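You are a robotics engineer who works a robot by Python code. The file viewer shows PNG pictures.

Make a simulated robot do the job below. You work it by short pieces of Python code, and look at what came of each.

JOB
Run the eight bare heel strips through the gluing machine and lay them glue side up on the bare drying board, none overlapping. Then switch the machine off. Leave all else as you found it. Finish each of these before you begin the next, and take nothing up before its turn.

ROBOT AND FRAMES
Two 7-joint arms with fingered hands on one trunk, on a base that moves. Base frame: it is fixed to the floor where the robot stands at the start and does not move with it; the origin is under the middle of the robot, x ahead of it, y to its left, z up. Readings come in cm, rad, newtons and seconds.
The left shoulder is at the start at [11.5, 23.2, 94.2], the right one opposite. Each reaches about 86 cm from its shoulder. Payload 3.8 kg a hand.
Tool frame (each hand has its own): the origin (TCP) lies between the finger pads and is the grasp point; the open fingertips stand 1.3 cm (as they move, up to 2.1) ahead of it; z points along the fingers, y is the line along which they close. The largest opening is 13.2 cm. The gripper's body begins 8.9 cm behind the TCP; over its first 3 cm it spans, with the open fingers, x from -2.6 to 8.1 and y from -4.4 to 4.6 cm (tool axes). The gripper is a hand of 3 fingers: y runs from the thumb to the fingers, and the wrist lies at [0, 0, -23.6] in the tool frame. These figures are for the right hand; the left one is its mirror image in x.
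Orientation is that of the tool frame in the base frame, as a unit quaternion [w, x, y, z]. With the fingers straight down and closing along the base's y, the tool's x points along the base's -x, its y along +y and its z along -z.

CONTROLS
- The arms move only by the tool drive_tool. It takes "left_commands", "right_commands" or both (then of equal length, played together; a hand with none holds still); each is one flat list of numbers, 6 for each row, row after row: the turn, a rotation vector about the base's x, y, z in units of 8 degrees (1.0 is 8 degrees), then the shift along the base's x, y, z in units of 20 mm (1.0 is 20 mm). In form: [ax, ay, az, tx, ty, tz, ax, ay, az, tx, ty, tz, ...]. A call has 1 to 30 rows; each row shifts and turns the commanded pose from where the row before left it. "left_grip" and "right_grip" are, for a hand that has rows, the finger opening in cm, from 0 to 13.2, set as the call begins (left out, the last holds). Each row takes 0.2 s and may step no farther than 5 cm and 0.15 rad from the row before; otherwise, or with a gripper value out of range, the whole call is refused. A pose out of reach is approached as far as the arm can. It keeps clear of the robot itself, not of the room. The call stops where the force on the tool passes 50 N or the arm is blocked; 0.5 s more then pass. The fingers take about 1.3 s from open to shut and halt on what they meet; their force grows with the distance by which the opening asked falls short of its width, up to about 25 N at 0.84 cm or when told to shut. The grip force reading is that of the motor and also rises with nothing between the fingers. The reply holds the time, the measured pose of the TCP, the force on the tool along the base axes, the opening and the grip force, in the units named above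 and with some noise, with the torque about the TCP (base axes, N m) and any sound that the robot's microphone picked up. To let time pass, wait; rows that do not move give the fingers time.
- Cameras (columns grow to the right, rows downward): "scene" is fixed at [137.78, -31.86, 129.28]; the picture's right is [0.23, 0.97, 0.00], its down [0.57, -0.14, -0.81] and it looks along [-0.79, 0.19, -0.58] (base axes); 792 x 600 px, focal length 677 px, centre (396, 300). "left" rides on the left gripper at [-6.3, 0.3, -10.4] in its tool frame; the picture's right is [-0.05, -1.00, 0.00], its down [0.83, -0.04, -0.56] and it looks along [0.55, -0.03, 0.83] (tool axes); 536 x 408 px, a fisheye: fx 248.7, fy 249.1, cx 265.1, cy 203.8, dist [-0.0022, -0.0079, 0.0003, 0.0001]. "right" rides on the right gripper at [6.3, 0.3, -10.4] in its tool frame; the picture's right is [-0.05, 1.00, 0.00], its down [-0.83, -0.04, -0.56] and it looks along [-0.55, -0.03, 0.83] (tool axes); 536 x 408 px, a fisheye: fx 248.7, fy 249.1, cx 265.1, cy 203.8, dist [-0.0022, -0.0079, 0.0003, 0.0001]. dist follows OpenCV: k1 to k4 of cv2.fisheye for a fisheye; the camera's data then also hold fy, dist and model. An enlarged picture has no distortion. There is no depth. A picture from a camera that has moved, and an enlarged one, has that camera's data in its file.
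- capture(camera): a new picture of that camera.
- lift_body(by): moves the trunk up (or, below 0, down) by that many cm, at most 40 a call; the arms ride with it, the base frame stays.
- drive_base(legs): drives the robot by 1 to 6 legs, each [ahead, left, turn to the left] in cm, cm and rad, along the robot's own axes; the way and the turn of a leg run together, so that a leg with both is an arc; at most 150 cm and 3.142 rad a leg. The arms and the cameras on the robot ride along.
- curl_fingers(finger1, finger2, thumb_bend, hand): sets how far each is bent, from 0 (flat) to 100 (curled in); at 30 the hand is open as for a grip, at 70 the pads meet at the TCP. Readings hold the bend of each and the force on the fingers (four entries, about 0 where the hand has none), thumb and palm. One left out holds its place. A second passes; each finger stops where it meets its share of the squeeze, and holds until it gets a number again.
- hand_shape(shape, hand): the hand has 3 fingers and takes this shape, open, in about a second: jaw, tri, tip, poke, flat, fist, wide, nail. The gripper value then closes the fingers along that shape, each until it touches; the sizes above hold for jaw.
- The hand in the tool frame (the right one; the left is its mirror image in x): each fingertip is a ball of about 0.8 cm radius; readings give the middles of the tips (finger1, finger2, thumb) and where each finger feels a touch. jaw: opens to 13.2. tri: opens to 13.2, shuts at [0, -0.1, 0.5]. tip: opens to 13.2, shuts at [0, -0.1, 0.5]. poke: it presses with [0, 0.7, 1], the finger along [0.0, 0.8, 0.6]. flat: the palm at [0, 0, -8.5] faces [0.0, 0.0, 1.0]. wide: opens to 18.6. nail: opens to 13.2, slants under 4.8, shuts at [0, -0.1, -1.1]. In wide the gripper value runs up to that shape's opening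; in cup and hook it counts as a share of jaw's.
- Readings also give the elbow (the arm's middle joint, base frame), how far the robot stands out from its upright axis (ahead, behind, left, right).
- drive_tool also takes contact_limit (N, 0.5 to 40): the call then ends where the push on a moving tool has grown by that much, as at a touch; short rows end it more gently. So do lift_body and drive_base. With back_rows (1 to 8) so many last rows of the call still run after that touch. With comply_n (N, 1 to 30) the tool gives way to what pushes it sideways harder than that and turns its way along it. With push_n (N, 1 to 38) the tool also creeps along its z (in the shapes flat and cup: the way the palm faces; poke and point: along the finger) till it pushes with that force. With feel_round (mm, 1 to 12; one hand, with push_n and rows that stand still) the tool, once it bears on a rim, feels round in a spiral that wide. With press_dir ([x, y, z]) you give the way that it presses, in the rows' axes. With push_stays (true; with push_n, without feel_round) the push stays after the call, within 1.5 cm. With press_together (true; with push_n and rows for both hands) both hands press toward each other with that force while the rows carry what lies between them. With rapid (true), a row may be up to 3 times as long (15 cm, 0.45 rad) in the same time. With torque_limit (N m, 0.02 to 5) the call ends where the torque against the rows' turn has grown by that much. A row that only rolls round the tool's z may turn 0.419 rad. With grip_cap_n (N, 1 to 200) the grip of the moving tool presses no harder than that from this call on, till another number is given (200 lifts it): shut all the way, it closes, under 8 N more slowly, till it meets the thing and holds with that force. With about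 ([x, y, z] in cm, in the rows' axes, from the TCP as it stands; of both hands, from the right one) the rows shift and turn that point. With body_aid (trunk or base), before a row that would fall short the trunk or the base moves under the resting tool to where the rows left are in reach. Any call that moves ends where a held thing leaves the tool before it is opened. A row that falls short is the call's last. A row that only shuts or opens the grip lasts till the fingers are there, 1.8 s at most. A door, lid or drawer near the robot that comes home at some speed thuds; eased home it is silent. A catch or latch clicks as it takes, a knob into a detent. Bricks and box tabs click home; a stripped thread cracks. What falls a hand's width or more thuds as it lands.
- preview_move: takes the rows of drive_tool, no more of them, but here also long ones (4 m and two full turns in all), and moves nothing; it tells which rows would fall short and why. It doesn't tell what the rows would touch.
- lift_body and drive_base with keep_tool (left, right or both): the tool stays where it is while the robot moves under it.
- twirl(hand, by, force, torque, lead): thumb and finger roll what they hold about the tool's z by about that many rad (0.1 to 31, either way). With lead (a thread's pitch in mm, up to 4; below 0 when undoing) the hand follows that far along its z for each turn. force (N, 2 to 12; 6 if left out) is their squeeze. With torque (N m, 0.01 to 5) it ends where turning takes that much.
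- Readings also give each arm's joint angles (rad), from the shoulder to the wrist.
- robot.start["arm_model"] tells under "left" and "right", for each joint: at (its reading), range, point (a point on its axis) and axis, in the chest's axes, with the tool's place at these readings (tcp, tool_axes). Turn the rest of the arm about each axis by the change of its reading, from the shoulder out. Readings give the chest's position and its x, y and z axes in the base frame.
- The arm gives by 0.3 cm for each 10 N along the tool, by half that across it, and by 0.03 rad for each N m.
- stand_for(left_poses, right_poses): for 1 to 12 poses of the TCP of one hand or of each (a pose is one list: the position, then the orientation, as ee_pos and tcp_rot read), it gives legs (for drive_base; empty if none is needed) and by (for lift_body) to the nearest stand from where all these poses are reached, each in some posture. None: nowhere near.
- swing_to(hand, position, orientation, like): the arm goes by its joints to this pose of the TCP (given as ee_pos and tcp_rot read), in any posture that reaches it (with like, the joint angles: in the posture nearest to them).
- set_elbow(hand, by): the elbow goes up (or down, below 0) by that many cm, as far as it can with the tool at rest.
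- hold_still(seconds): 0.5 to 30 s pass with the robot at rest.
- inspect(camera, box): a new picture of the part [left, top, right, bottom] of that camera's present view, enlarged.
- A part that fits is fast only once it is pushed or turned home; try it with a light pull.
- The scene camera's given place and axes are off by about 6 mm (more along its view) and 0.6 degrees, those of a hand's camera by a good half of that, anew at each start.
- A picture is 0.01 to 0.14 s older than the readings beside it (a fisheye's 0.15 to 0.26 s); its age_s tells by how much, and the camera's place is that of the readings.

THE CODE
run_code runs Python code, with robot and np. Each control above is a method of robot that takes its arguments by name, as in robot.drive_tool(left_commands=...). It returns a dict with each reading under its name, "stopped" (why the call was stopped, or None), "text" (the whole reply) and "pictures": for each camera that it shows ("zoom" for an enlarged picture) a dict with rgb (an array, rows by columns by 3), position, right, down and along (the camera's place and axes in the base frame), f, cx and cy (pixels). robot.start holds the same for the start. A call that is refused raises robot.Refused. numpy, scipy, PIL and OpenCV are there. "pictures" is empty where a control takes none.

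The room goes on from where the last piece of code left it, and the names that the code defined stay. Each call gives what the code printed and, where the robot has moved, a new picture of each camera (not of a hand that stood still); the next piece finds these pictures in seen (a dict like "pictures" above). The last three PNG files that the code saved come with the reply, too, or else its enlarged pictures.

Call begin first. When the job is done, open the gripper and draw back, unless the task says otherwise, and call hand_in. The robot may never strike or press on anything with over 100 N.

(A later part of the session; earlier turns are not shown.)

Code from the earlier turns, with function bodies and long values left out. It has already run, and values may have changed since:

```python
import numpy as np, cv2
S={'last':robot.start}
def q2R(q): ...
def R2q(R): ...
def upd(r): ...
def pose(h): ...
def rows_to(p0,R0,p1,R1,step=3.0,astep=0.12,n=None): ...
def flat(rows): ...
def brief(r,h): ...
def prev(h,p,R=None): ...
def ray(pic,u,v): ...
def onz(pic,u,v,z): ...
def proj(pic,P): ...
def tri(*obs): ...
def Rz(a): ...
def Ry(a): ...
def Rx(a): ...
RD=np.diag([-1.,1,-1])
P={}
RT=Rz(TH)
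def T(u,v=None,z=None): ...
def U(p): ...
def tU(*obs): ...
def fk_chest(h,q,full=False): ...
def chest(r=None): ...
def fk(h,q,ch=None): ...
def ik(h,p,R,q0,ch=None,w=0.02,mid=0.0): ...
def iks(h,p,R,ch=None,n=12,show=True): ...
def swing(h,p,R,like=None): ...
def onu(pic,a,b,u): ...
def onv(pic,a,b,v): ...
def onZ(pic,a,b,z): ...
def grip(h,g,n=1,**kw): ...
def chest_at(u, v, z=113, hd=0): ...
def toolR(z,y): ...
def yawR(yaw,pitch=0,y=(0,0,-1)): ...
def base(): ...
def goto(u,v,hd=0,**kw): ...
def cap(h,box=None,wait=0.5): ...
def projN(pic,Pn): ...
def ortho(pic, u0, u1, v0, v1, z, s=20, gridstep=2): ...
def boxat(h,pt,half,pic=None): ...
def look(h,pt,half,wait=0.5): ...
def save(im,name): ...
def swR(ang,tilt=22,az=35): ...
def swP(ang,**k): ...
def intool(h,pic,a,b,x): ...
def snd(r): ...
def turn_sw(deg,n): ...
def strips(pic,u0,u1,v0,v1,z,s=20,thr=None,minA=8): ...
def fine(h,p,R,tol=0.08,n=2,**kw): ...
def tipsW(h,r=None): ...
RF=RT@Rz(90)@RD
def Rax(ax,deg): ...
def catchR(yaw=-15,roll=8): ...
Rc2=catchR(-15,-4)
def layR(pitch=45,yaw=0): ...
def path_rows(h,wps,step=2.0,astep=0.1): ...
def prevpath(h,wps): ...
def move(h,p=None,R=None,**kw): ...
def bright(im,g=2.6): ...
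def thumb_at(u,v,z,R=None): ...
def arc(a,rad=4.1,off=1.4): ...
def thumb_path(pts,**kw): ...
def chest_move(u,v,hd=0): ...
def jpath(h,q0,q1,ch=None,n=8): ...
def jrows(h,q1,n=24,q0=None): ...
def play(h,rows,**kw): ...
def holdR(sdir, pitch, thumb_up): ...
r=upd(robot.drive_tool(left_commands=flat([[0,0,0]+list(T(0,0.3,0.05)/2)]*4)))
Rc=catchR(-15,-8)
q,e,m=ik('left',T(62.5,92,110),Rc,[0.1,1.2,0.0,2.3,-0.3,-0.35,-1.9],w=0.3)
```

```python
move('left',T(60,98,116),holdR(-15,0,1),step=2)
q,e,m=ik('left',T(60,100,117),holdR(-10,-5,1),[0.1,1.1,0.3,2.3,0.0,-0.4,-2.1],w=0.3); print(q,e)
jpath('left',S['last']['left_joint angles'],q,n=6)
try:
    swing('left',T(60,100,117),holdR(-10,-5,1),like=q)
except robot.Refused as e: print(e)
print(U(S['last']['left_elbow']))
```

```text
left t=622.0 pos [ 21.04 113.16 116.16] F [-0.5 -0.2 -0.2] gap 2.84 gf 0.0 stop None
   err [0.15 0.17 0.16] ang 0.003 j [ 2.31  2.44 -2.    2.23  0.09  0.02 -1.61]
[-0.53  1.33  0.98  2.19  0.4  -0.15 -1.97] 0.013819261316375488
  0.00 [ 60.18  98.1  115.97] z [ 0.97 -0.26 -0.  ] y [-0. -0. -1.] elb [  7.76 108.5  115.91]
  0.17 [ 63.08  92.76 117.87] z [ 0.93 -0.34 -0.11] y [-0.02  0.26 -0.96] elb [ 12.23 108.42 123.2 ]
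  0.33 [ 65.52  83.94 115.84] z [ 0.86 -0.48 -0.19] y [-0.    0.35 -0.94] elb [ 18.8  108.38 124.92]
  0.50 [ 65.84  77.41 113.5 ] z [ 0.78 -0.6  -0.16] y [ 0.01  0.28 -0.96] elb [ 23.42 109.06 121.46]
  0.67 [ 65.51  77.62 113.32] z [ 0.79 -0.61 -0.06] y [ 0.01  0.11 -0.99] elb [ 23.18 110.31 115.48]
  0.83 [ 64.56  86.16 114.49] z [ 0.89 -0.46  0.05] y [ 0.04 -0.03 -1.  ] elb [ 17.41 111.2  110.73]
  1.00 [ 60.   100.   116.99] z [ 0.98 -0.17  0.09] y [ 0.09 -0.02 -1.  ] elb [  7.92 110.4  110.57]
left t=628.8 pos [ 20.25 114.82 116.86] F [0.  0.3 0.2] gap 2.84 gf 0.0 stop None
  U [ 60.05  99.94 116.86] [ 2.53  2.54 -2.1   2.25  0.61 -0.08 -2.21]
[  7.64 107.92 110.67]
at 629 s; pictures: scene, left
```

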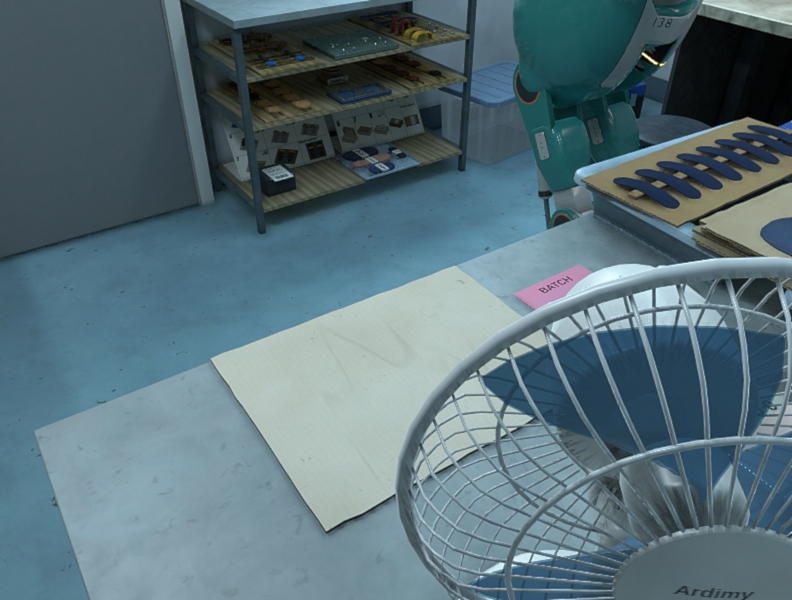

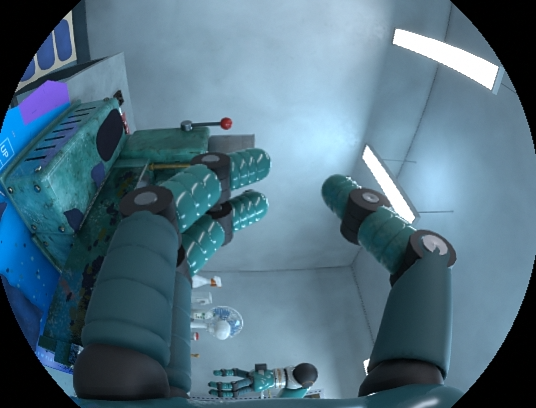

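```python
move('left',T(70,80,114),holdR(-30,5,1),step=2.5)
print(U(S['last']['left_elbow']))
r=upd(robot.set_elbow(hand='left',by=-20)); print(U(r['left_elbow']),r['left_joint angles'],r['stopped'])
```

```text
left t=636.8 pos [ 36.72  99.79 114.3 ] F [0.1 0.5 0.4] gap 2.84 gf 0.0 stop None
   err [0.04 0.02 0.3 ] ang 0.002 j [ 1.8   1.84 -1.51  2.17 -0.41 -0.23 -0.94]
[ 25.36 108.58 122.32]
[ 26.55 109.6  109.66] [0.646, 1.48, -0.08, 2.121, 0.932, -0.384, -2.498] None
at 640 s; pictures: scene, left
```

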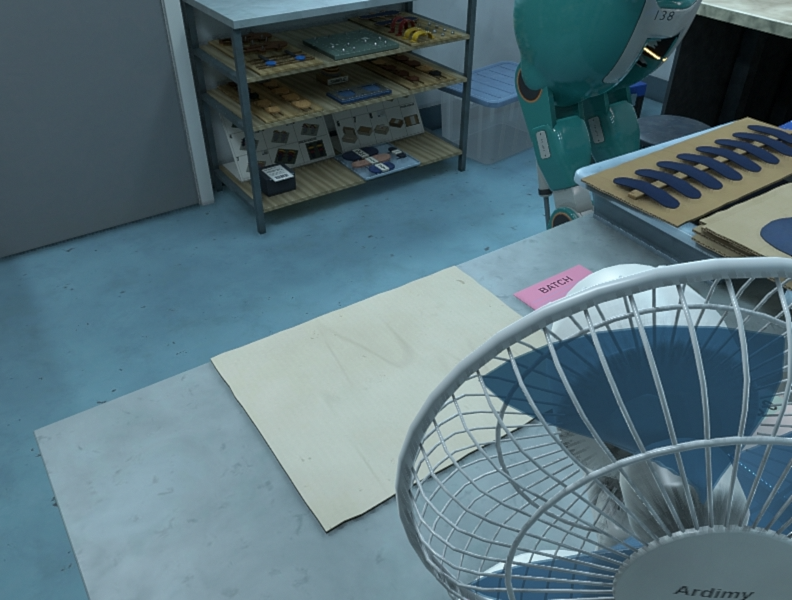

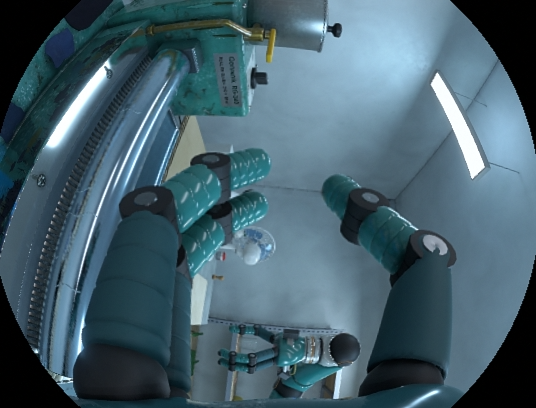

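```python
move('left',T(66,90,106),Rc,step=2)
move('left',T(62.5,88,96.4),Rc,step=2)
r=upd(robot.curl_fingers(finger1=70,finger2=70,thumb_bend=50,hand='left')); print(r['left_fingertips'],U(r['left_elbow']))
def survey(v):
    move('right',T(68,v,96),RT@RD,grip=9,quiet=True)
    pic=cap('right',[160,40,380,230]); o,im=strips(pic,56,73,v-8,v+6,84.3,s=30); return o,im
o,im=survey(34); save(im,'o1')
```

```text
left t=644.2 pos [ 29.37 107.81 106.13] F [-0.3  0.1 -0.3] gap 2.85 gf 0.0 stop None
   err [0.01 0.14 0.13] ang 0.004 j [ 0.15  1.08  0.31  2.22  0.57 -0.41 -2.41]
left t=646.2 pos [ 26.82 104.56  96.45] F [0.2 0.3 0.5] gap 2.85 gf 0.1 stop None
   err [0.01 0.01 0.05] ang 0.005 j [ 0.02  0.83  0.18  2.24  0.4  -0.28 -2.54]
[[-1.24, 0.85, 0.46], [1.16, 0.75, 0.51], [-0.01, -4.19, 0.38]] [ 11.86 103.37  91.13]
  strip c [63.84 34.23] ang -12.3 L 10.9 W 2.91 A 30.5 [58.48 35.4 ] [69.13 33.08]
  strip c [64.33 29.9 ] ang 0.2 L 10.6 W 2.91 A 29.5 [59.05 29.88] [69.62 29.92]
at 651 s; pictures: scene, right, left, o1.png
```

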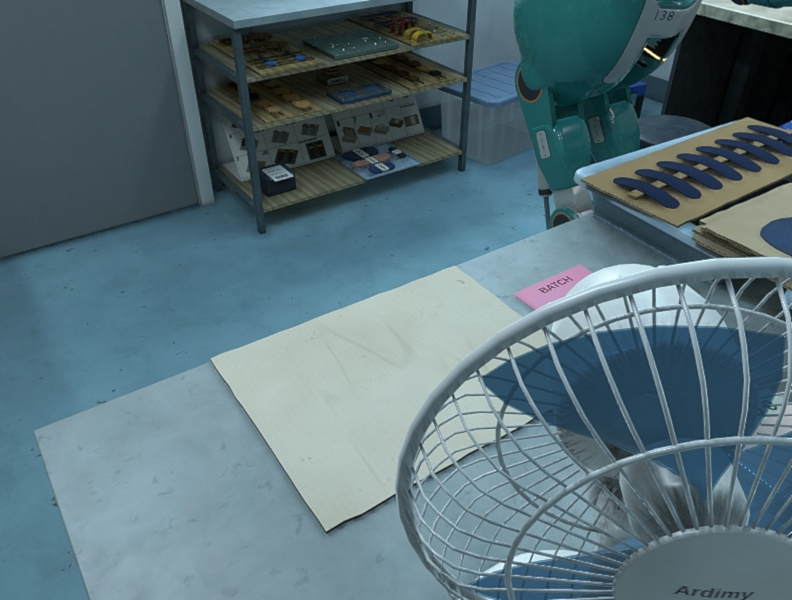

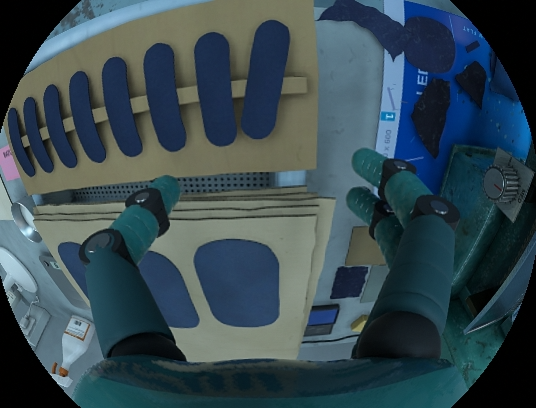

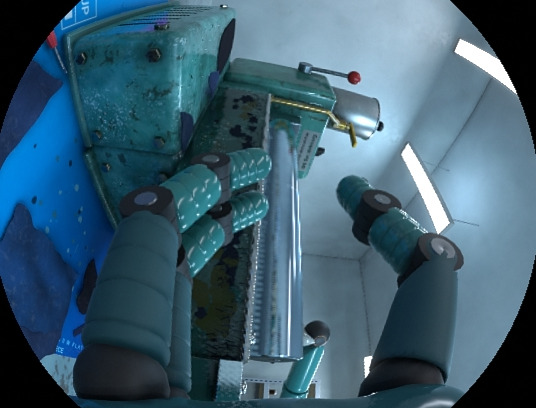

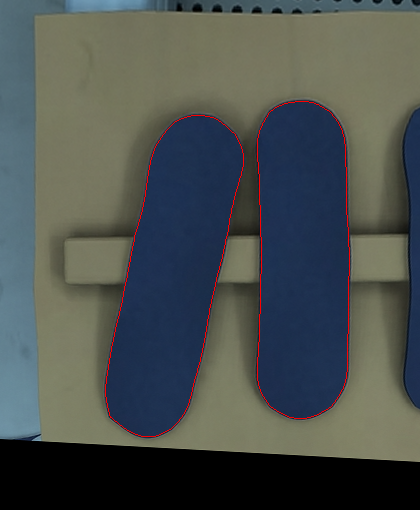

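```python
def settle_to(h,p,R,tol=0.12):
    for i in range(2):
        upd(robot.hold_still(seconds=0.5))
        if np.linalg.norm(pose(h)[0]-p)<tol: break
        move(h,p,R,quiet=True)
def pick(s,d=2.45,off=0.1):
    a=np.radians(s['ang']); ax=np.array([np.cos(a),np.sin(a)]); lat=np.array([-ax[1],ax[0]])
    g=s['e0']+ax*d+lat*off; R=RT@Rz(s['ang'])@RD
    move('right',T(g[0],g[1],88),R,grip=4.0,quiet=True,step=2.5)
    move('right',T(g[0],g[1],85.0),R,step=1,quiet=True); settle_to('right',T(g[0],g[1],85.0),R)
    print('hover',U(pose('right')[0]),'want',g,'gap',S['last']['right_finger_gap'])
    r=move('right',T(g[0],g[1],82.9),R,step=0.2,contact_limit=2.0,quiet=True)
    r=upd(robot.drive_tool(right_commands=[0.]*6*4,push_n=1.5)); print('down',U(r['right_ee_pos']),r['right_finger forces'])
    i0=cap('right',[165,110,365,290],0)
    r=upd(robot.drive_tool(right_commands=[0.]*6*5,right_grip=2.4,grip_cap_n=2,push_n=1.5)); print('shut',U(r['right_ee_pos']),r['right_finger_gap'])
    r=upd(robot.drive_tool(right_commands=[0,0,0,0,0,0.15]*7+[0,0,0,0,0,0.25]*6)); brief(r,'right'); snd(r)
    i1=cap('right',[165,110,365,290],0.5)
    save(np.hstack([bright(i0['rgb'],1.5),bright(i1['rgb'],1.5)]),'o1')
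pick(o[0])
```

```text
hover [60.82 34.99 85.13] want [60.89 34.98] gap 4.05
down [60.93 34.86 83.62] [1.8, 0.1, 0.0, 0.0, 0.0, 0.0]
shut [60.99 35.01 83.63] 2.44
right t=668.8 pos [44.37 54.44 88.6 ] F [ 0.2 -0.7 -0.2] gap 2.26 gf 0.2 stop None
at 670 s; pictures: scene, right, o1.png
```

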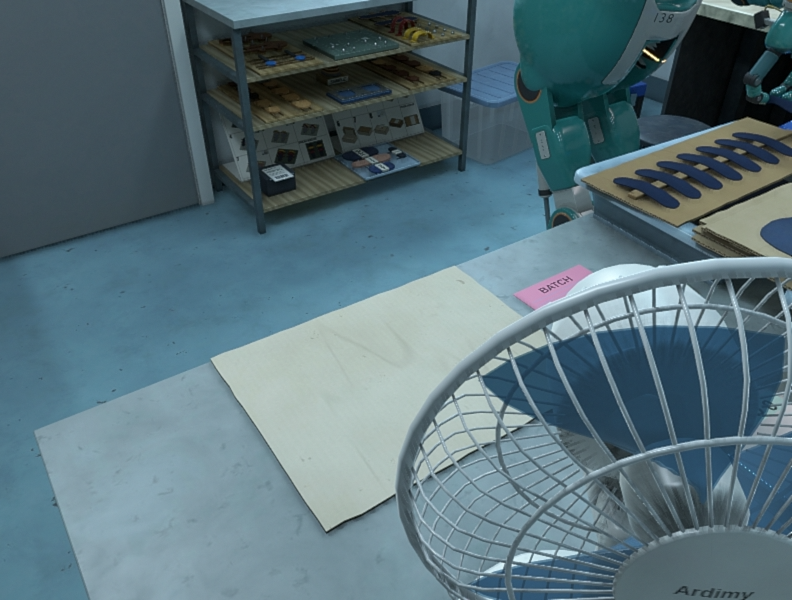

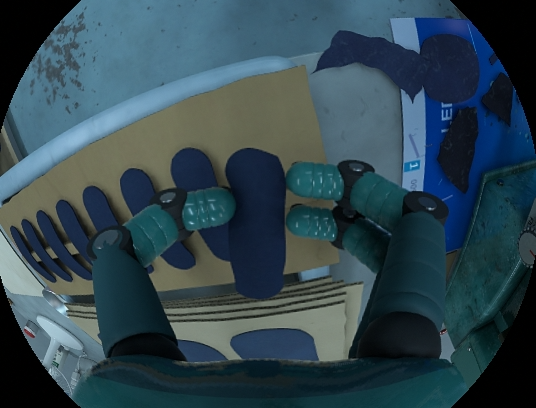

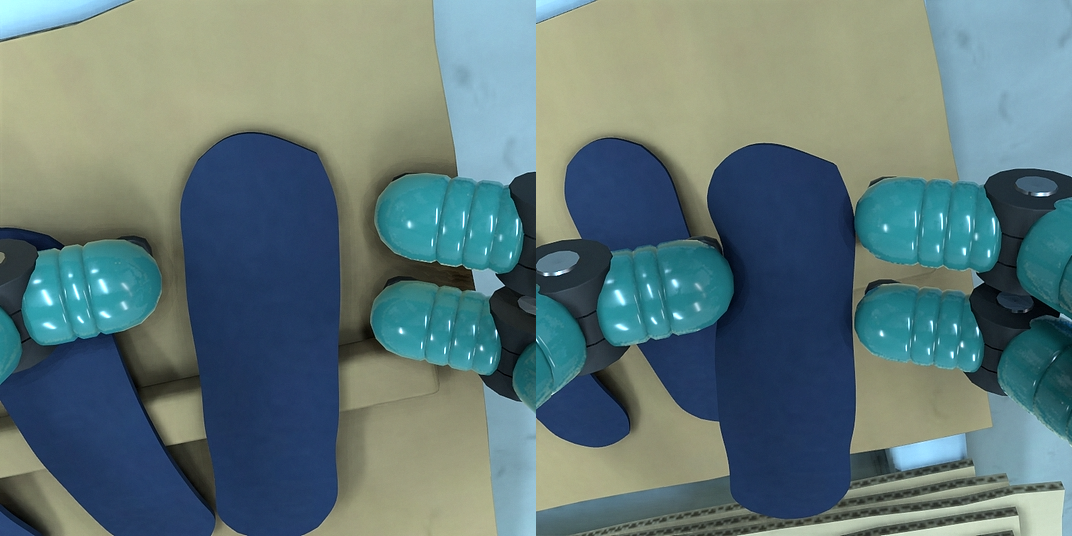

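```python
def tipinfo(pic):
    # find the far end of the held strip in the right camera, assume it lies 8 cm ahead in tool -x
    f=cv2.GaussianBlur(pic['rgb'],(0,0),1).astype(float)
    return None
def to_tray():
    p,R=pose('right'); u=U(p)
    move('right',T(62,max(u[1],38)+2,103),RT@Rz(30)@RD,step=1.8,astep=0.07,quiet=True)
    move('right',T(63,60.5,101),RF,step=1.8,astep=0.07,quiet=True)
    move('right',T(63,61.5,98.6),RF,step=0.8,quiet=True)
    settle_to('right',T(63,61.5,98.6),RF)
def show_tray():
    pic=cap('right',[165,110,365,330],0.5); P['tr']=pic
    save(np.hstack([bright(ortho(pic,56,71,57,77,97.3,s=536/15,gridstep=1),1.5)[:535],bright(pic['rgb'],1.5)[:535]]),'o1'); print('R at',U(pose('right')[0]))
def shelf(u=62.5):
    r=move('left',T(u,82.9,96.4),Rc,step=0.6,contact_limit=2.5,quiet=True); settle_to('left',T(u,82.9,96.4),Rc); print('shelf',[U(t) for t in tipsW('left')],r['stopped'],S['last']['left_joint angles'])
to_tray(); shelf(); show_tray()
for uv in [(258,440)]: print(intool('right',P['tr'],*uv,-8.0))
print('first time',intool('right',P['m2'],258,436,-8.0))
```

```text
shelf [array([63.48, 83.9 , 95.26]), array([62.91, 81.6 , 95.67]), array([ 63.23,  83.4 , 100.41])] None [0.106, 0.7, 0.093, 2.314, 0.262, -0.412, -2.553]
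R at [62.94 61.45 98.68]
[-8.   -0.56 -0.74]
first time [-8.   -0.13 -0.28]
at 692 s; pictures: scene, right, left, o1.png
```

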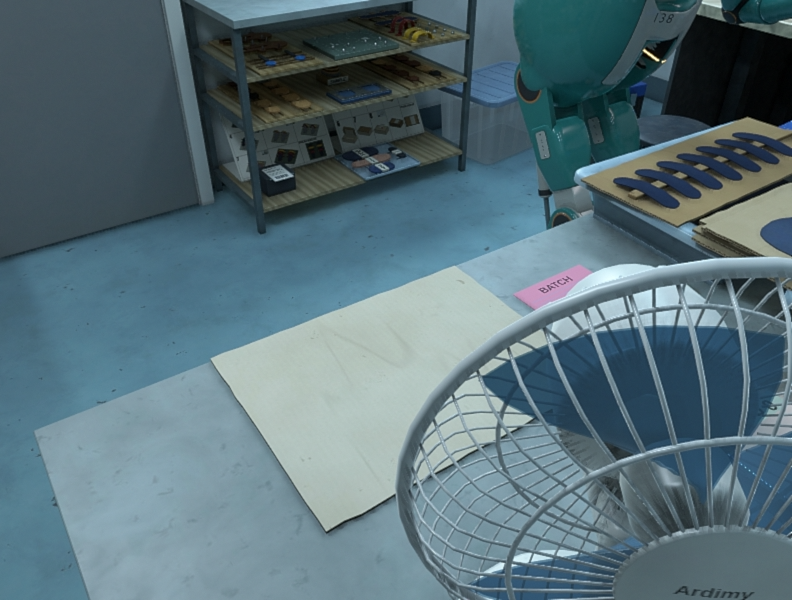

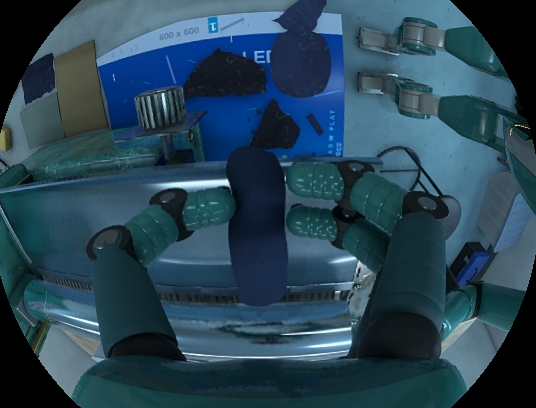

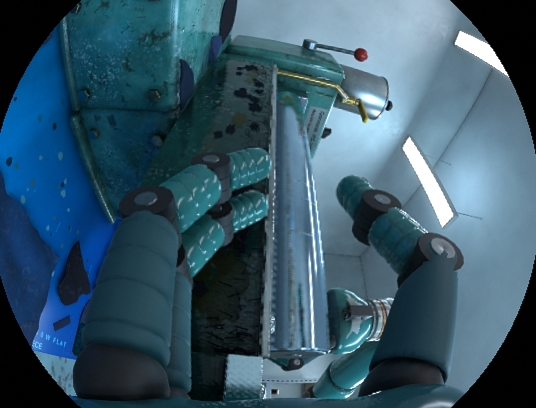

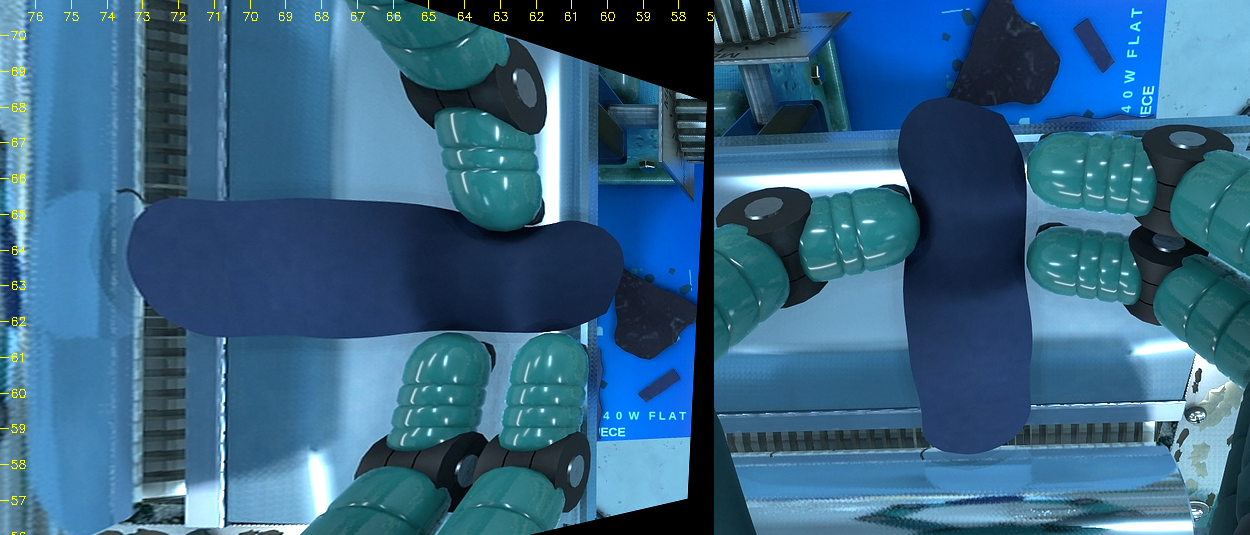

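```python
print(intool('right',P['tr'],262,453,-7.9))
move('left',pose('left')[0]+[0,0,0.2],Rc,quiet=True)
RFp=RT@Rx(-6)@Rz(90.5)@RD; print(U(RFp@np.array([-8,0,0])))
r=move('right',T(62.8,62.9,97.2),RFp,step=0.4,contact_limit=2.5); snd(r)
show_tray(); print([U(t) for t in tipsW('left')])
```

```text
[-7.9  -0.43 -1.23]
[-0.07  7.96 -0.84]
right t=696.3 pos [36.04 81.33 97.19] F [-1.2 -0.4  0.2] gap 2.26 gf 1.1 stop None
   err [-0.05  0.1  -0.01] ang 0.007 j [ 2.09  0.3  -1.3   1.06  1.66 -1.73 -1.95]
R at [62.79 63.01 97.17]
[array([63.23, 83.8 , 95.43]), array([62.66, 81.5 , 95.86]), array([ 63.05,  83.31, 100.6 ])]
at 698 s; pictures: scene, right, o1.png
```

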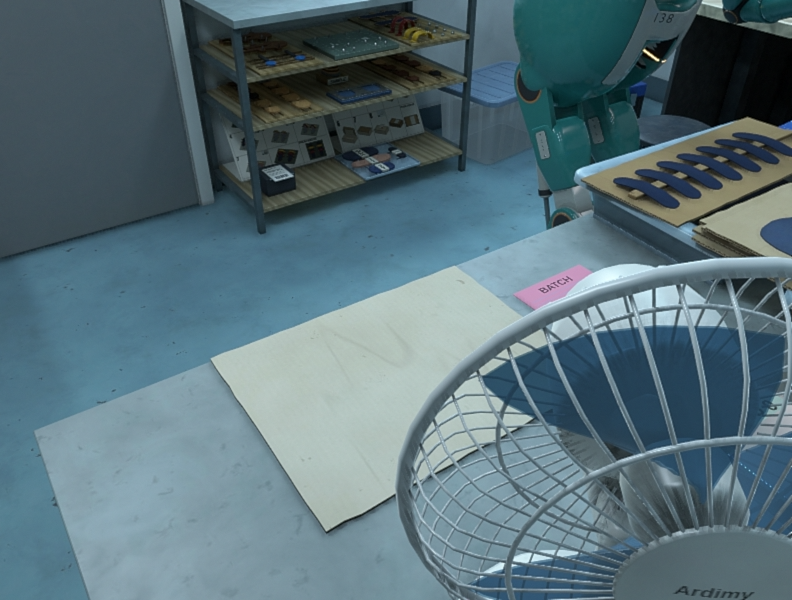

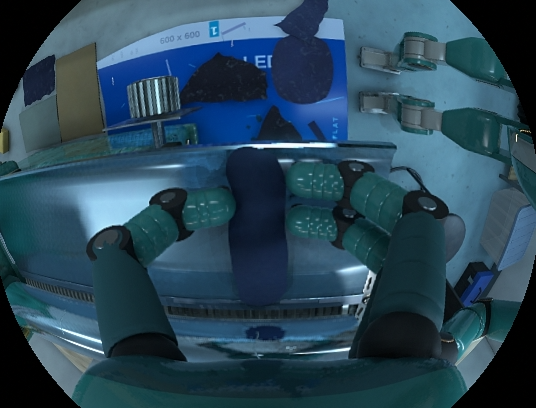

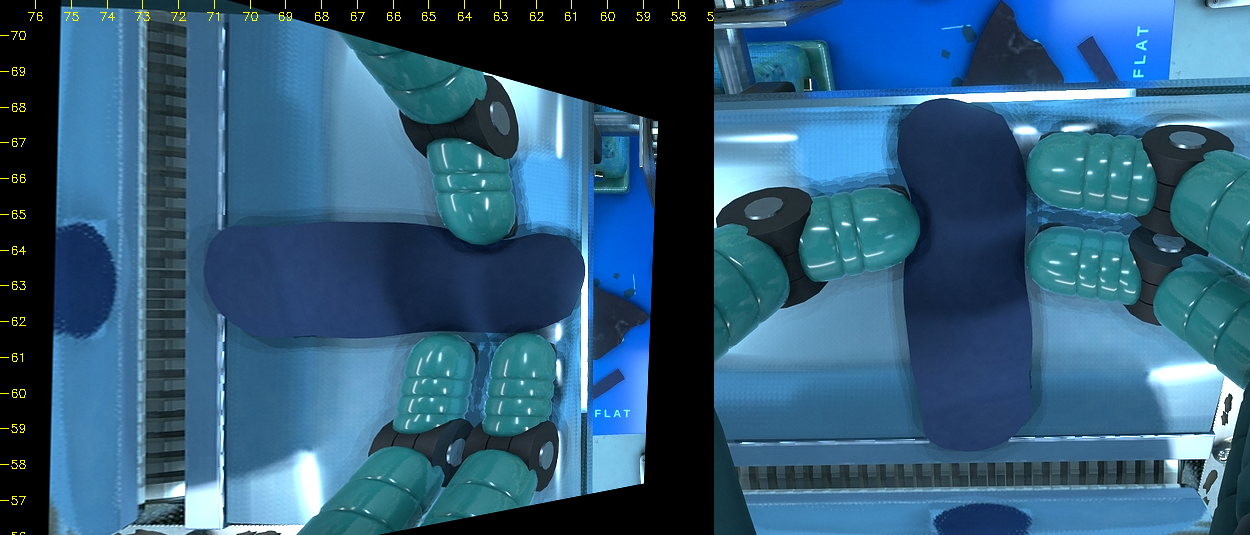

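```python
def feed(dist=3.4):
    bxl=[170,110,370,290]
    n=7; d=T(0,dist/n,0)/2
    r1=upd(robot.drive_tool(right_commands=[0,0,0,float(d[0]),float(d[1]),0]*n)); brief(r1,'right'); snd(r1)
    r=upd(robot.drive_tool(right_commands=[0.]*6,right_grip=4.0)); snd(r)
    a=robot.inspect(camera='left',box=bxl)['pictures']['zoom']
    move('right',T(62,64,102),RF,step=1.5,quiet=True)
    move('right',T(60,69,109),RF,step=2,grip=9,quiet=True)
    pic=look('right',T(63,82,97),50); P['out']=pic
    save(np.hstack([bright(np.rot90(a['rgb'],1),1.5)[:535],bright(ortho(pic,56,71,74,90,96.9,s=536/15,gridstep=1),1.5)[:535]]),'o1')
    print([U(t) for t in tipsW('left')])
feed()
```

```text
right t=702.0 pos [34.87 84.21 97.05] F [ 0.4  0.  -0.2] gap 2.3 gf 0.0 stop stopped in row 7 (right hand): the held thing left the tool; the commanded pose is now the measured one
[array([63.23, 83.8 , 95.44]), array([62.66, 81.5 , 95.87]), array([ 63.05,  83.31, 100.61])]
at 709 s; pictures: scene, right, o1.png
```

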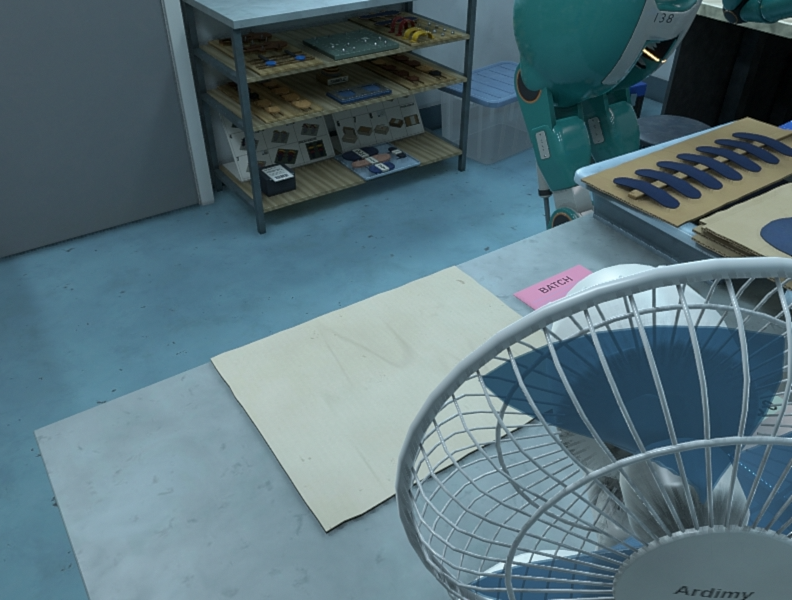

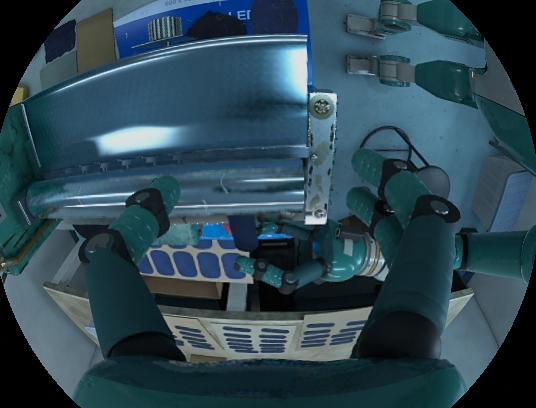

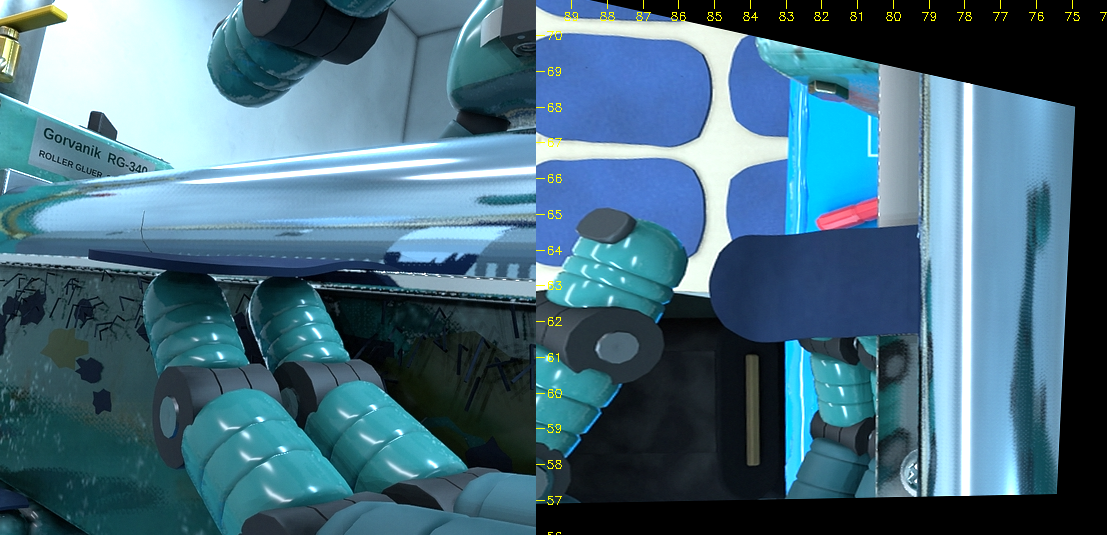

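```python
def take(u=62.25):
    move('left',T(u,82.7,96.8),Rc2,step=0.3,quiet=True)
    for tb in [66,71,74]:
        r=upd(robot.curl_fingers(thumb_bend=tb,hand='left'))
    print(r['left_fingertips'])
    move('left',T(u,85.7,97.1),Rc2,step=0.5,quiet=True)
    pic=look('right',T(63,84,97),50,0.5); a=cap('left',[170,110,370,290],0)
    save(np.hstack([bright(np.rot90(a['rgb'],1),1.5),bright(pic['rgb'],1.5)]),'o1')
take()
move('right',T(58,58,110),RT@Rz(75)@RD,step=2,quiet=True)
move('left',T(62.3,91,99),Rc2,step=1,quiet=True)
move('left',T(64,92,106),yawR(-15),step=1.2)
def roll(h,deg,n):
    ax=pose(h)[1][:,2]; return play(h,[list(ax*deg/n/8)+[0,0,0]]*n)
r=roll('left',-180,30)
```

```text
[[-1.17, 0.88, 0.49], [1.27, 0.89, 0.62], [0.0, -0.5, 0.09]]
left t=726.3 pos [ 26.86 108.82 105.97] F [-0.4 -0.5 -0.1] gap 0.27 gf 0.0 stop None
   err [ 0.08 -0.   -0.03] ang 0.004 j [ 0.    1.15  0.4   2.23  0.55 -0.32 -2.45]
left t=732.9 pos [ 26.78 108.85 105.87] F [-0.5  0.2  0.4] gap 0.27 gf 0.2 stop None
   U [ 64.01  92.02 105.87] j [ 0.46  0.4   0.7   2.26  1.04 -1.06 -0.34] elb [23.2  91.81 82.61]
at 733 s; pictures: scene, right, left, o1.png
```

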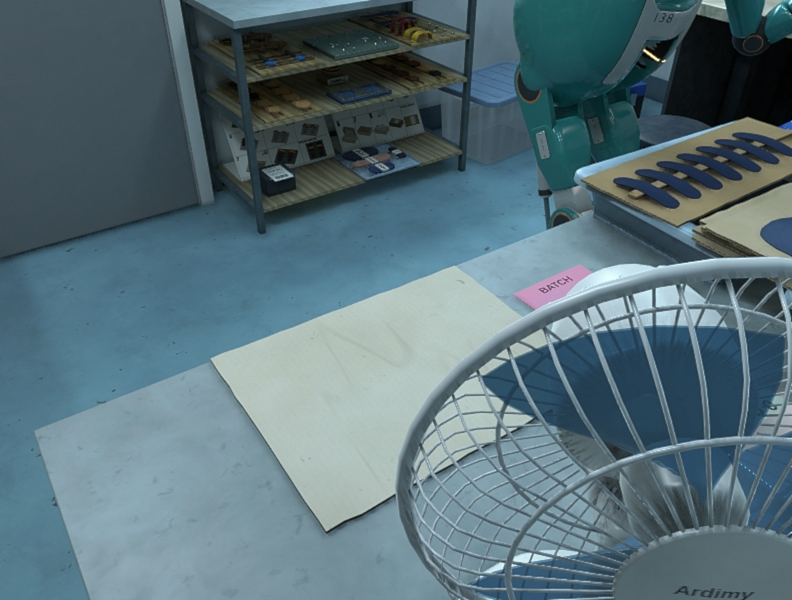

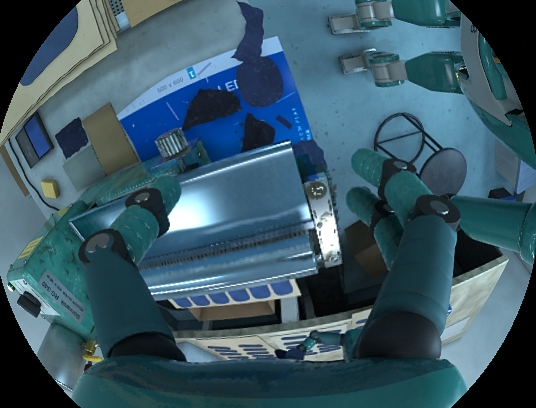

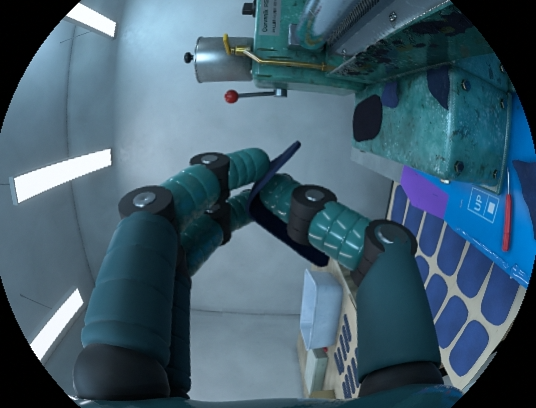

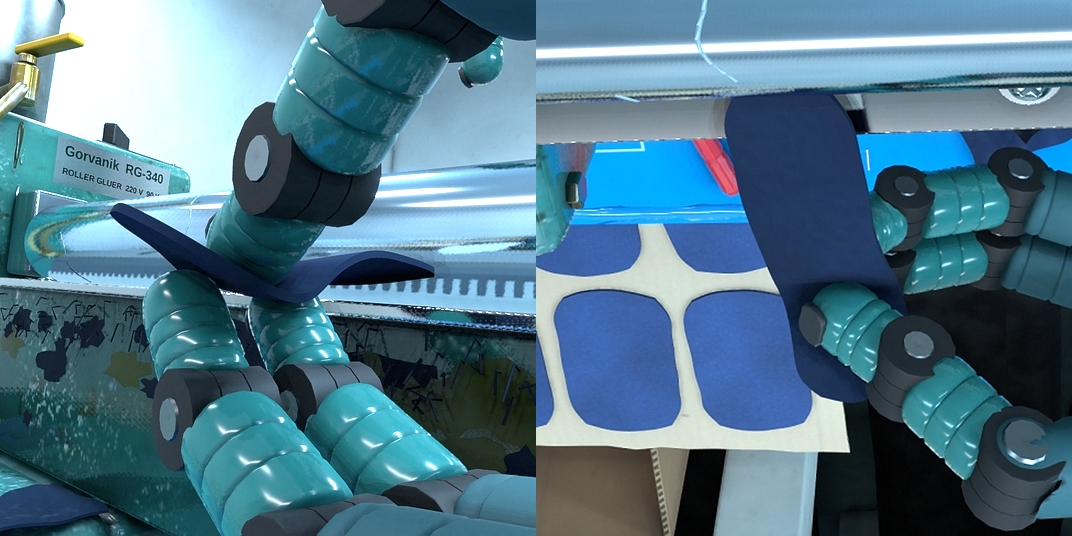

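```python
def carry_to_board(bu=17,bv=-45):
    move('right',T(54,34,112),RT@Rz(30)@Ry(-10)@RD,step=3,quiet=True)
    move('left',T(67,84,113),layR(5,-15),step=1.8)
    r=goto(bu,bv,0); snd(r); print(S['last']['stands out'],U(S['last']['left_elbow']))
carry_to_board()
move('right',T(54,-70,112),None,step=3,quiet=True)
move('left',T(73,-30,98),layR(20,-15),step=2)
move('left',T(74,-48,88),layR(30,-15),step=2)
pl=pose('left')[0]
P['q1']=look('scene',pl+T(0,1.5,-1),55); save(bright(P['q1']['rgb'],1.6),'o1')
```

```text
left t=739.6 pos [ 32.62 102.47 113.33] F [-0.2  1.   0. ] gap 0.27 gf 0.1 stop None
   err [0.17 0.04 0.33] ang 0.007 j [ 0.78  0.49  0.48  2.34  0.7  -1.36  0.03]
base [ 18.46 -46.03   1.23] None L [ 73.33 -15.99 113.15] R [ 61.57 -66.46 112.05]
[58.0, 28.0, 43.9, 54.0] [39.51 -8.5  87.41]
left t=753.2 pos [78.89 -1.78 97.92] F [ 0.3  0.  -0.4] gap 0.27 gf 0.0 stop None
   err [-0.01  0.07 -0.08] ang 0.008 j [ 0.64  0.23 -0.01  2.37  0.21 -1.38  0.11]
left t=756.0 pos [ 86.29 -18.32  87.82] F [-0.1  0.2 -0.4] gap 0.27 gf 0.1 stop None
   err [ 0.   -0.03 -0.18] ang 0.012 j [ 0.69 -0.1  -0.41  1.98 -0.29 -1.29  0.29]
at 758 s; pictures: scene, right, left, o1.png
```

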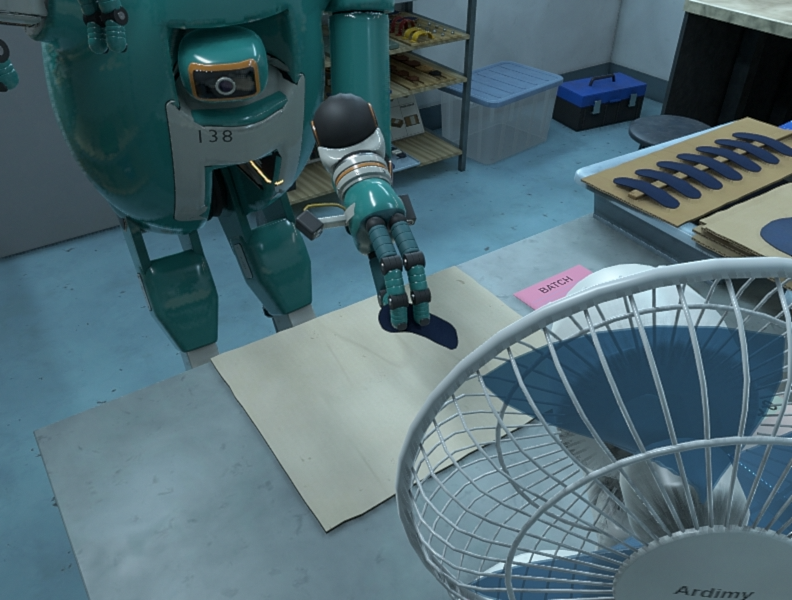

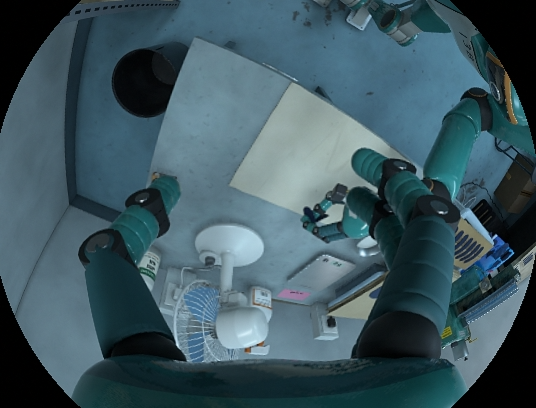

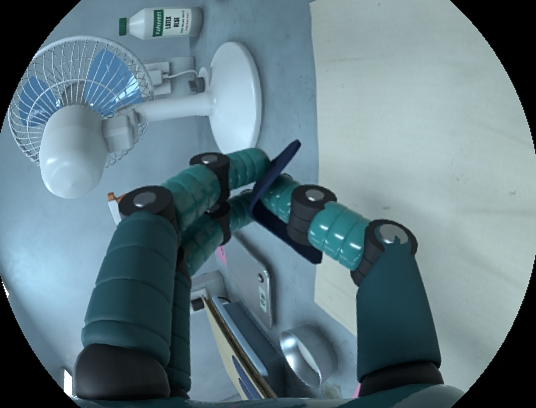

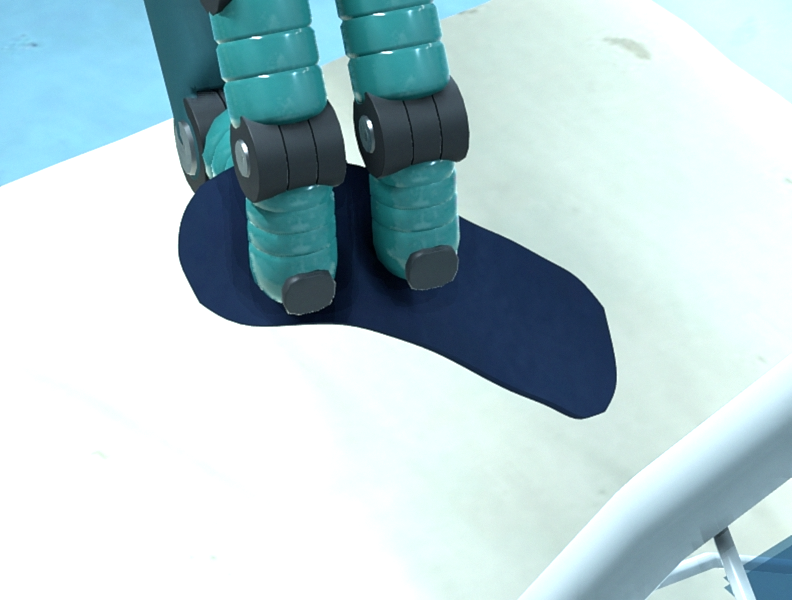

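```python
r=upd(robot.set_elbow(hand='left',by=14)); print(U(r['left_elbow']),r['left_joint angles'])
move('right',T(60,-66,112),RT@Rz(45)@Ry(-10)@RD,step=3,quiet=True); print(S['last']['stands out'])
goto(22,-50,0)
q=S['last']['left_joint angles']
for p,R in [(T(78,-55,83),layR(50,-8)),(T(78,-56.5,79.5),layR(52,-8)),(T(78,-56.5,79.5),layR(82,-8))]:
    q,e,m=ik('left',p,R,q,w=0.05,mid=0.2); print(q,'%.2f %.2f'%(e,m))
move('left',T(78,-54.5,84),layR(50,-8),step=1.5)
P['w0']=look('scene',T(78,-53,81),50); P['w0r']=look('right',T(78,-53,81),35,0)
save(bright(P['w0']['rgb'],1.3),'o1');save(bright(P['w0r']['rgb'],1.3),'o2')
```

```text
[ 50.57 -13.52  95.49] [1.244, 0.571, -1.082, 2.009, 0.058, -1.412, 1.258]
[58.1, 28.0, 38.4, 54.3]
base [ 21.54 -50.4    0.08] None L [ 77.31 -53.15  87.93] R [ 63.22 -70.72 111.95]
[ 1.59  0.51 -1.33  1.72  0.59 -1.41  1.5 ] 0.00 0.60
[ 1.61  0.45 -1.42  1.62  0.61 -1.33  1.53] 0.00 0.68
[ 1.77  0.34 -1.39  1.13  1.36 -1.33  1.05] 0.00 0.67
left t=767.0 pos [ 92.23 -22.78  84.11] F [ 0.2  0.2 -0.5] gap 0.27 gf 0.1 stop None
   err [-0.12  0.15  0.11] ang 0.004 j [ 1.33  0.41 -0.98  1.74  0.39 -1.58  1.2 ]
at 770 s; pictures: scene, right, left, o1.png, o2.png
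```

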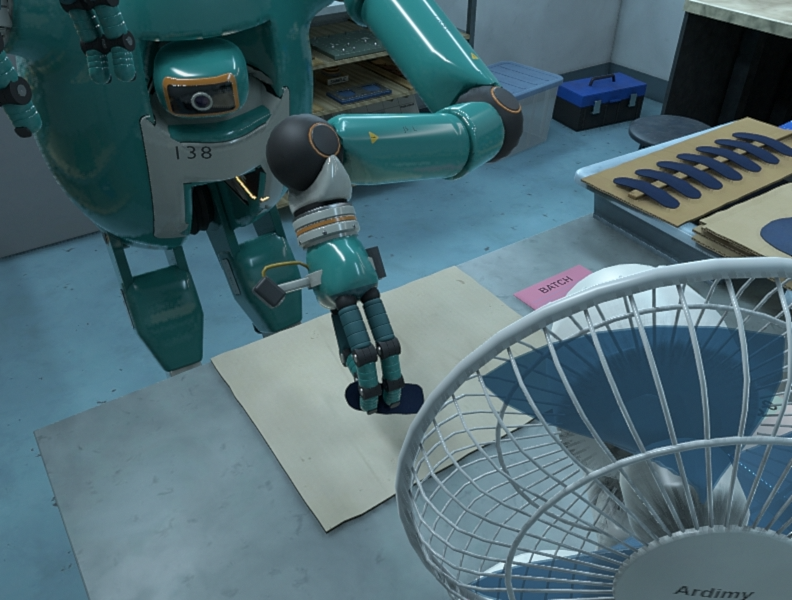

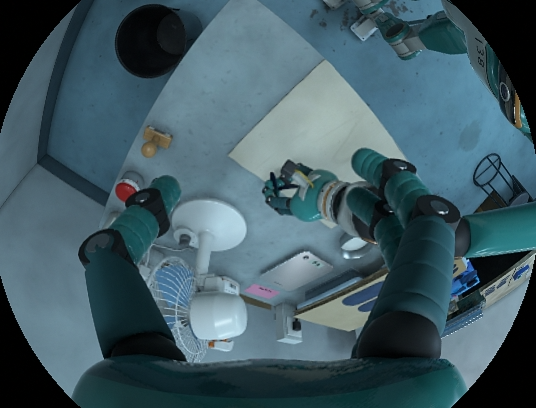

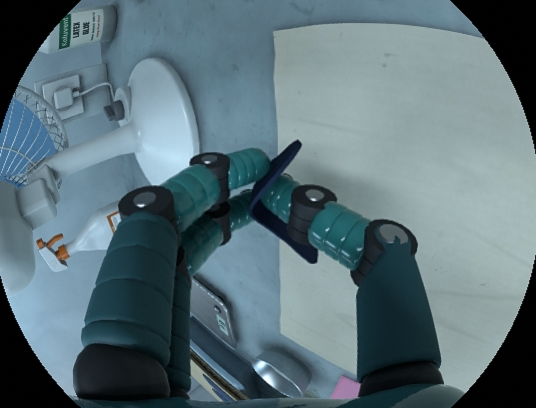

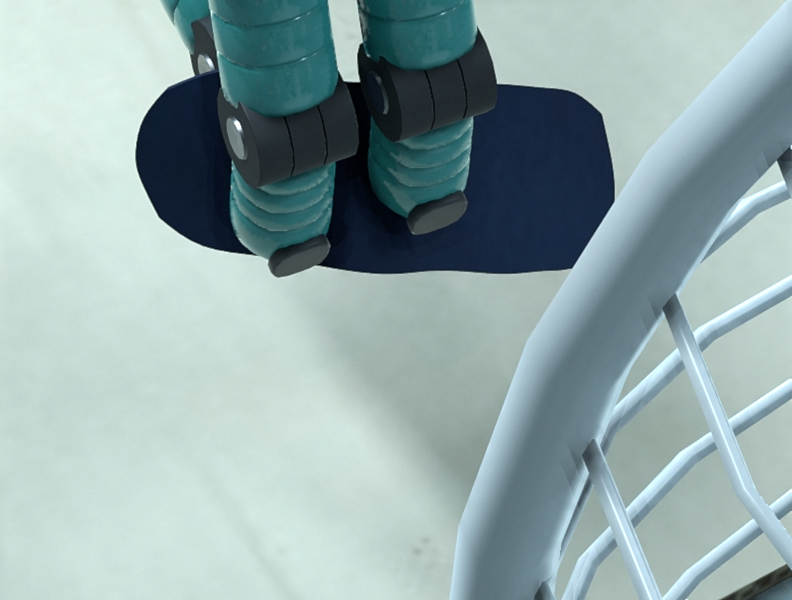

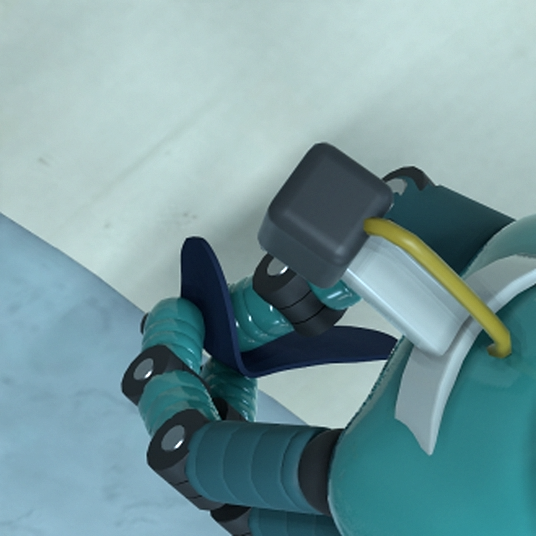

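```python
Rl=layR(50,-8)
r=move('left',T(78,-56.5,80.0),Rl,step=0.6,contact_limit=2.5)
r=move('left',T(78,-56.8,78.0),Rl,step=0.25,contact_limit=2); snd(r); print(U(pose('left')[0]))
move('left',pose('left')[0]+[0,0,0.25],Rl,step=0.3,quiet=True)
a=look('scene',T(78,-54,78),40,0.5)
r=upd(robot.curl_fingers(thumb_bend=71,finger1=67,finger2=67,hand='left'))
r=upd(robot.curl_fingers(finger1=56,finger2=56,hand='left')); print(r['left_fingertips'])
b=look('scene',T(78,-54,78),40,0.5)
save(np.hstack([a['rgb'],b['rgb']]),'o1')
```

```text
left t=774.4 pos [ 93.23 -24.99  79.96] F [ 0.2 -0.2  0.1] gap 0.27 gf 0.2 stop None
   err [ 0.16 -0.2  -0.04] ang 0.003 j [ 1.31  0.34 -1.05  1.63  0.32 -1.49  1.23]
left t=776.7 pos [ 93.03 -24.84  77.92] F [ 0.4 -0.9  0. ] gap 0.27 gf 0.1 stop None
   err [-0.14  0.23 -0.08] ang 0.003 j [ 1.28  0.33 -1.07  1.6   0.29 -1.46  1.24]
[ 77.95 -56.53  77.92]
[[-1.14, 3.15, 0.48], [1.19, 3.02, 0.46], [-0.04, -0.73, 0.31]]
at 784 s; pictures: scene, left, o1.png
```

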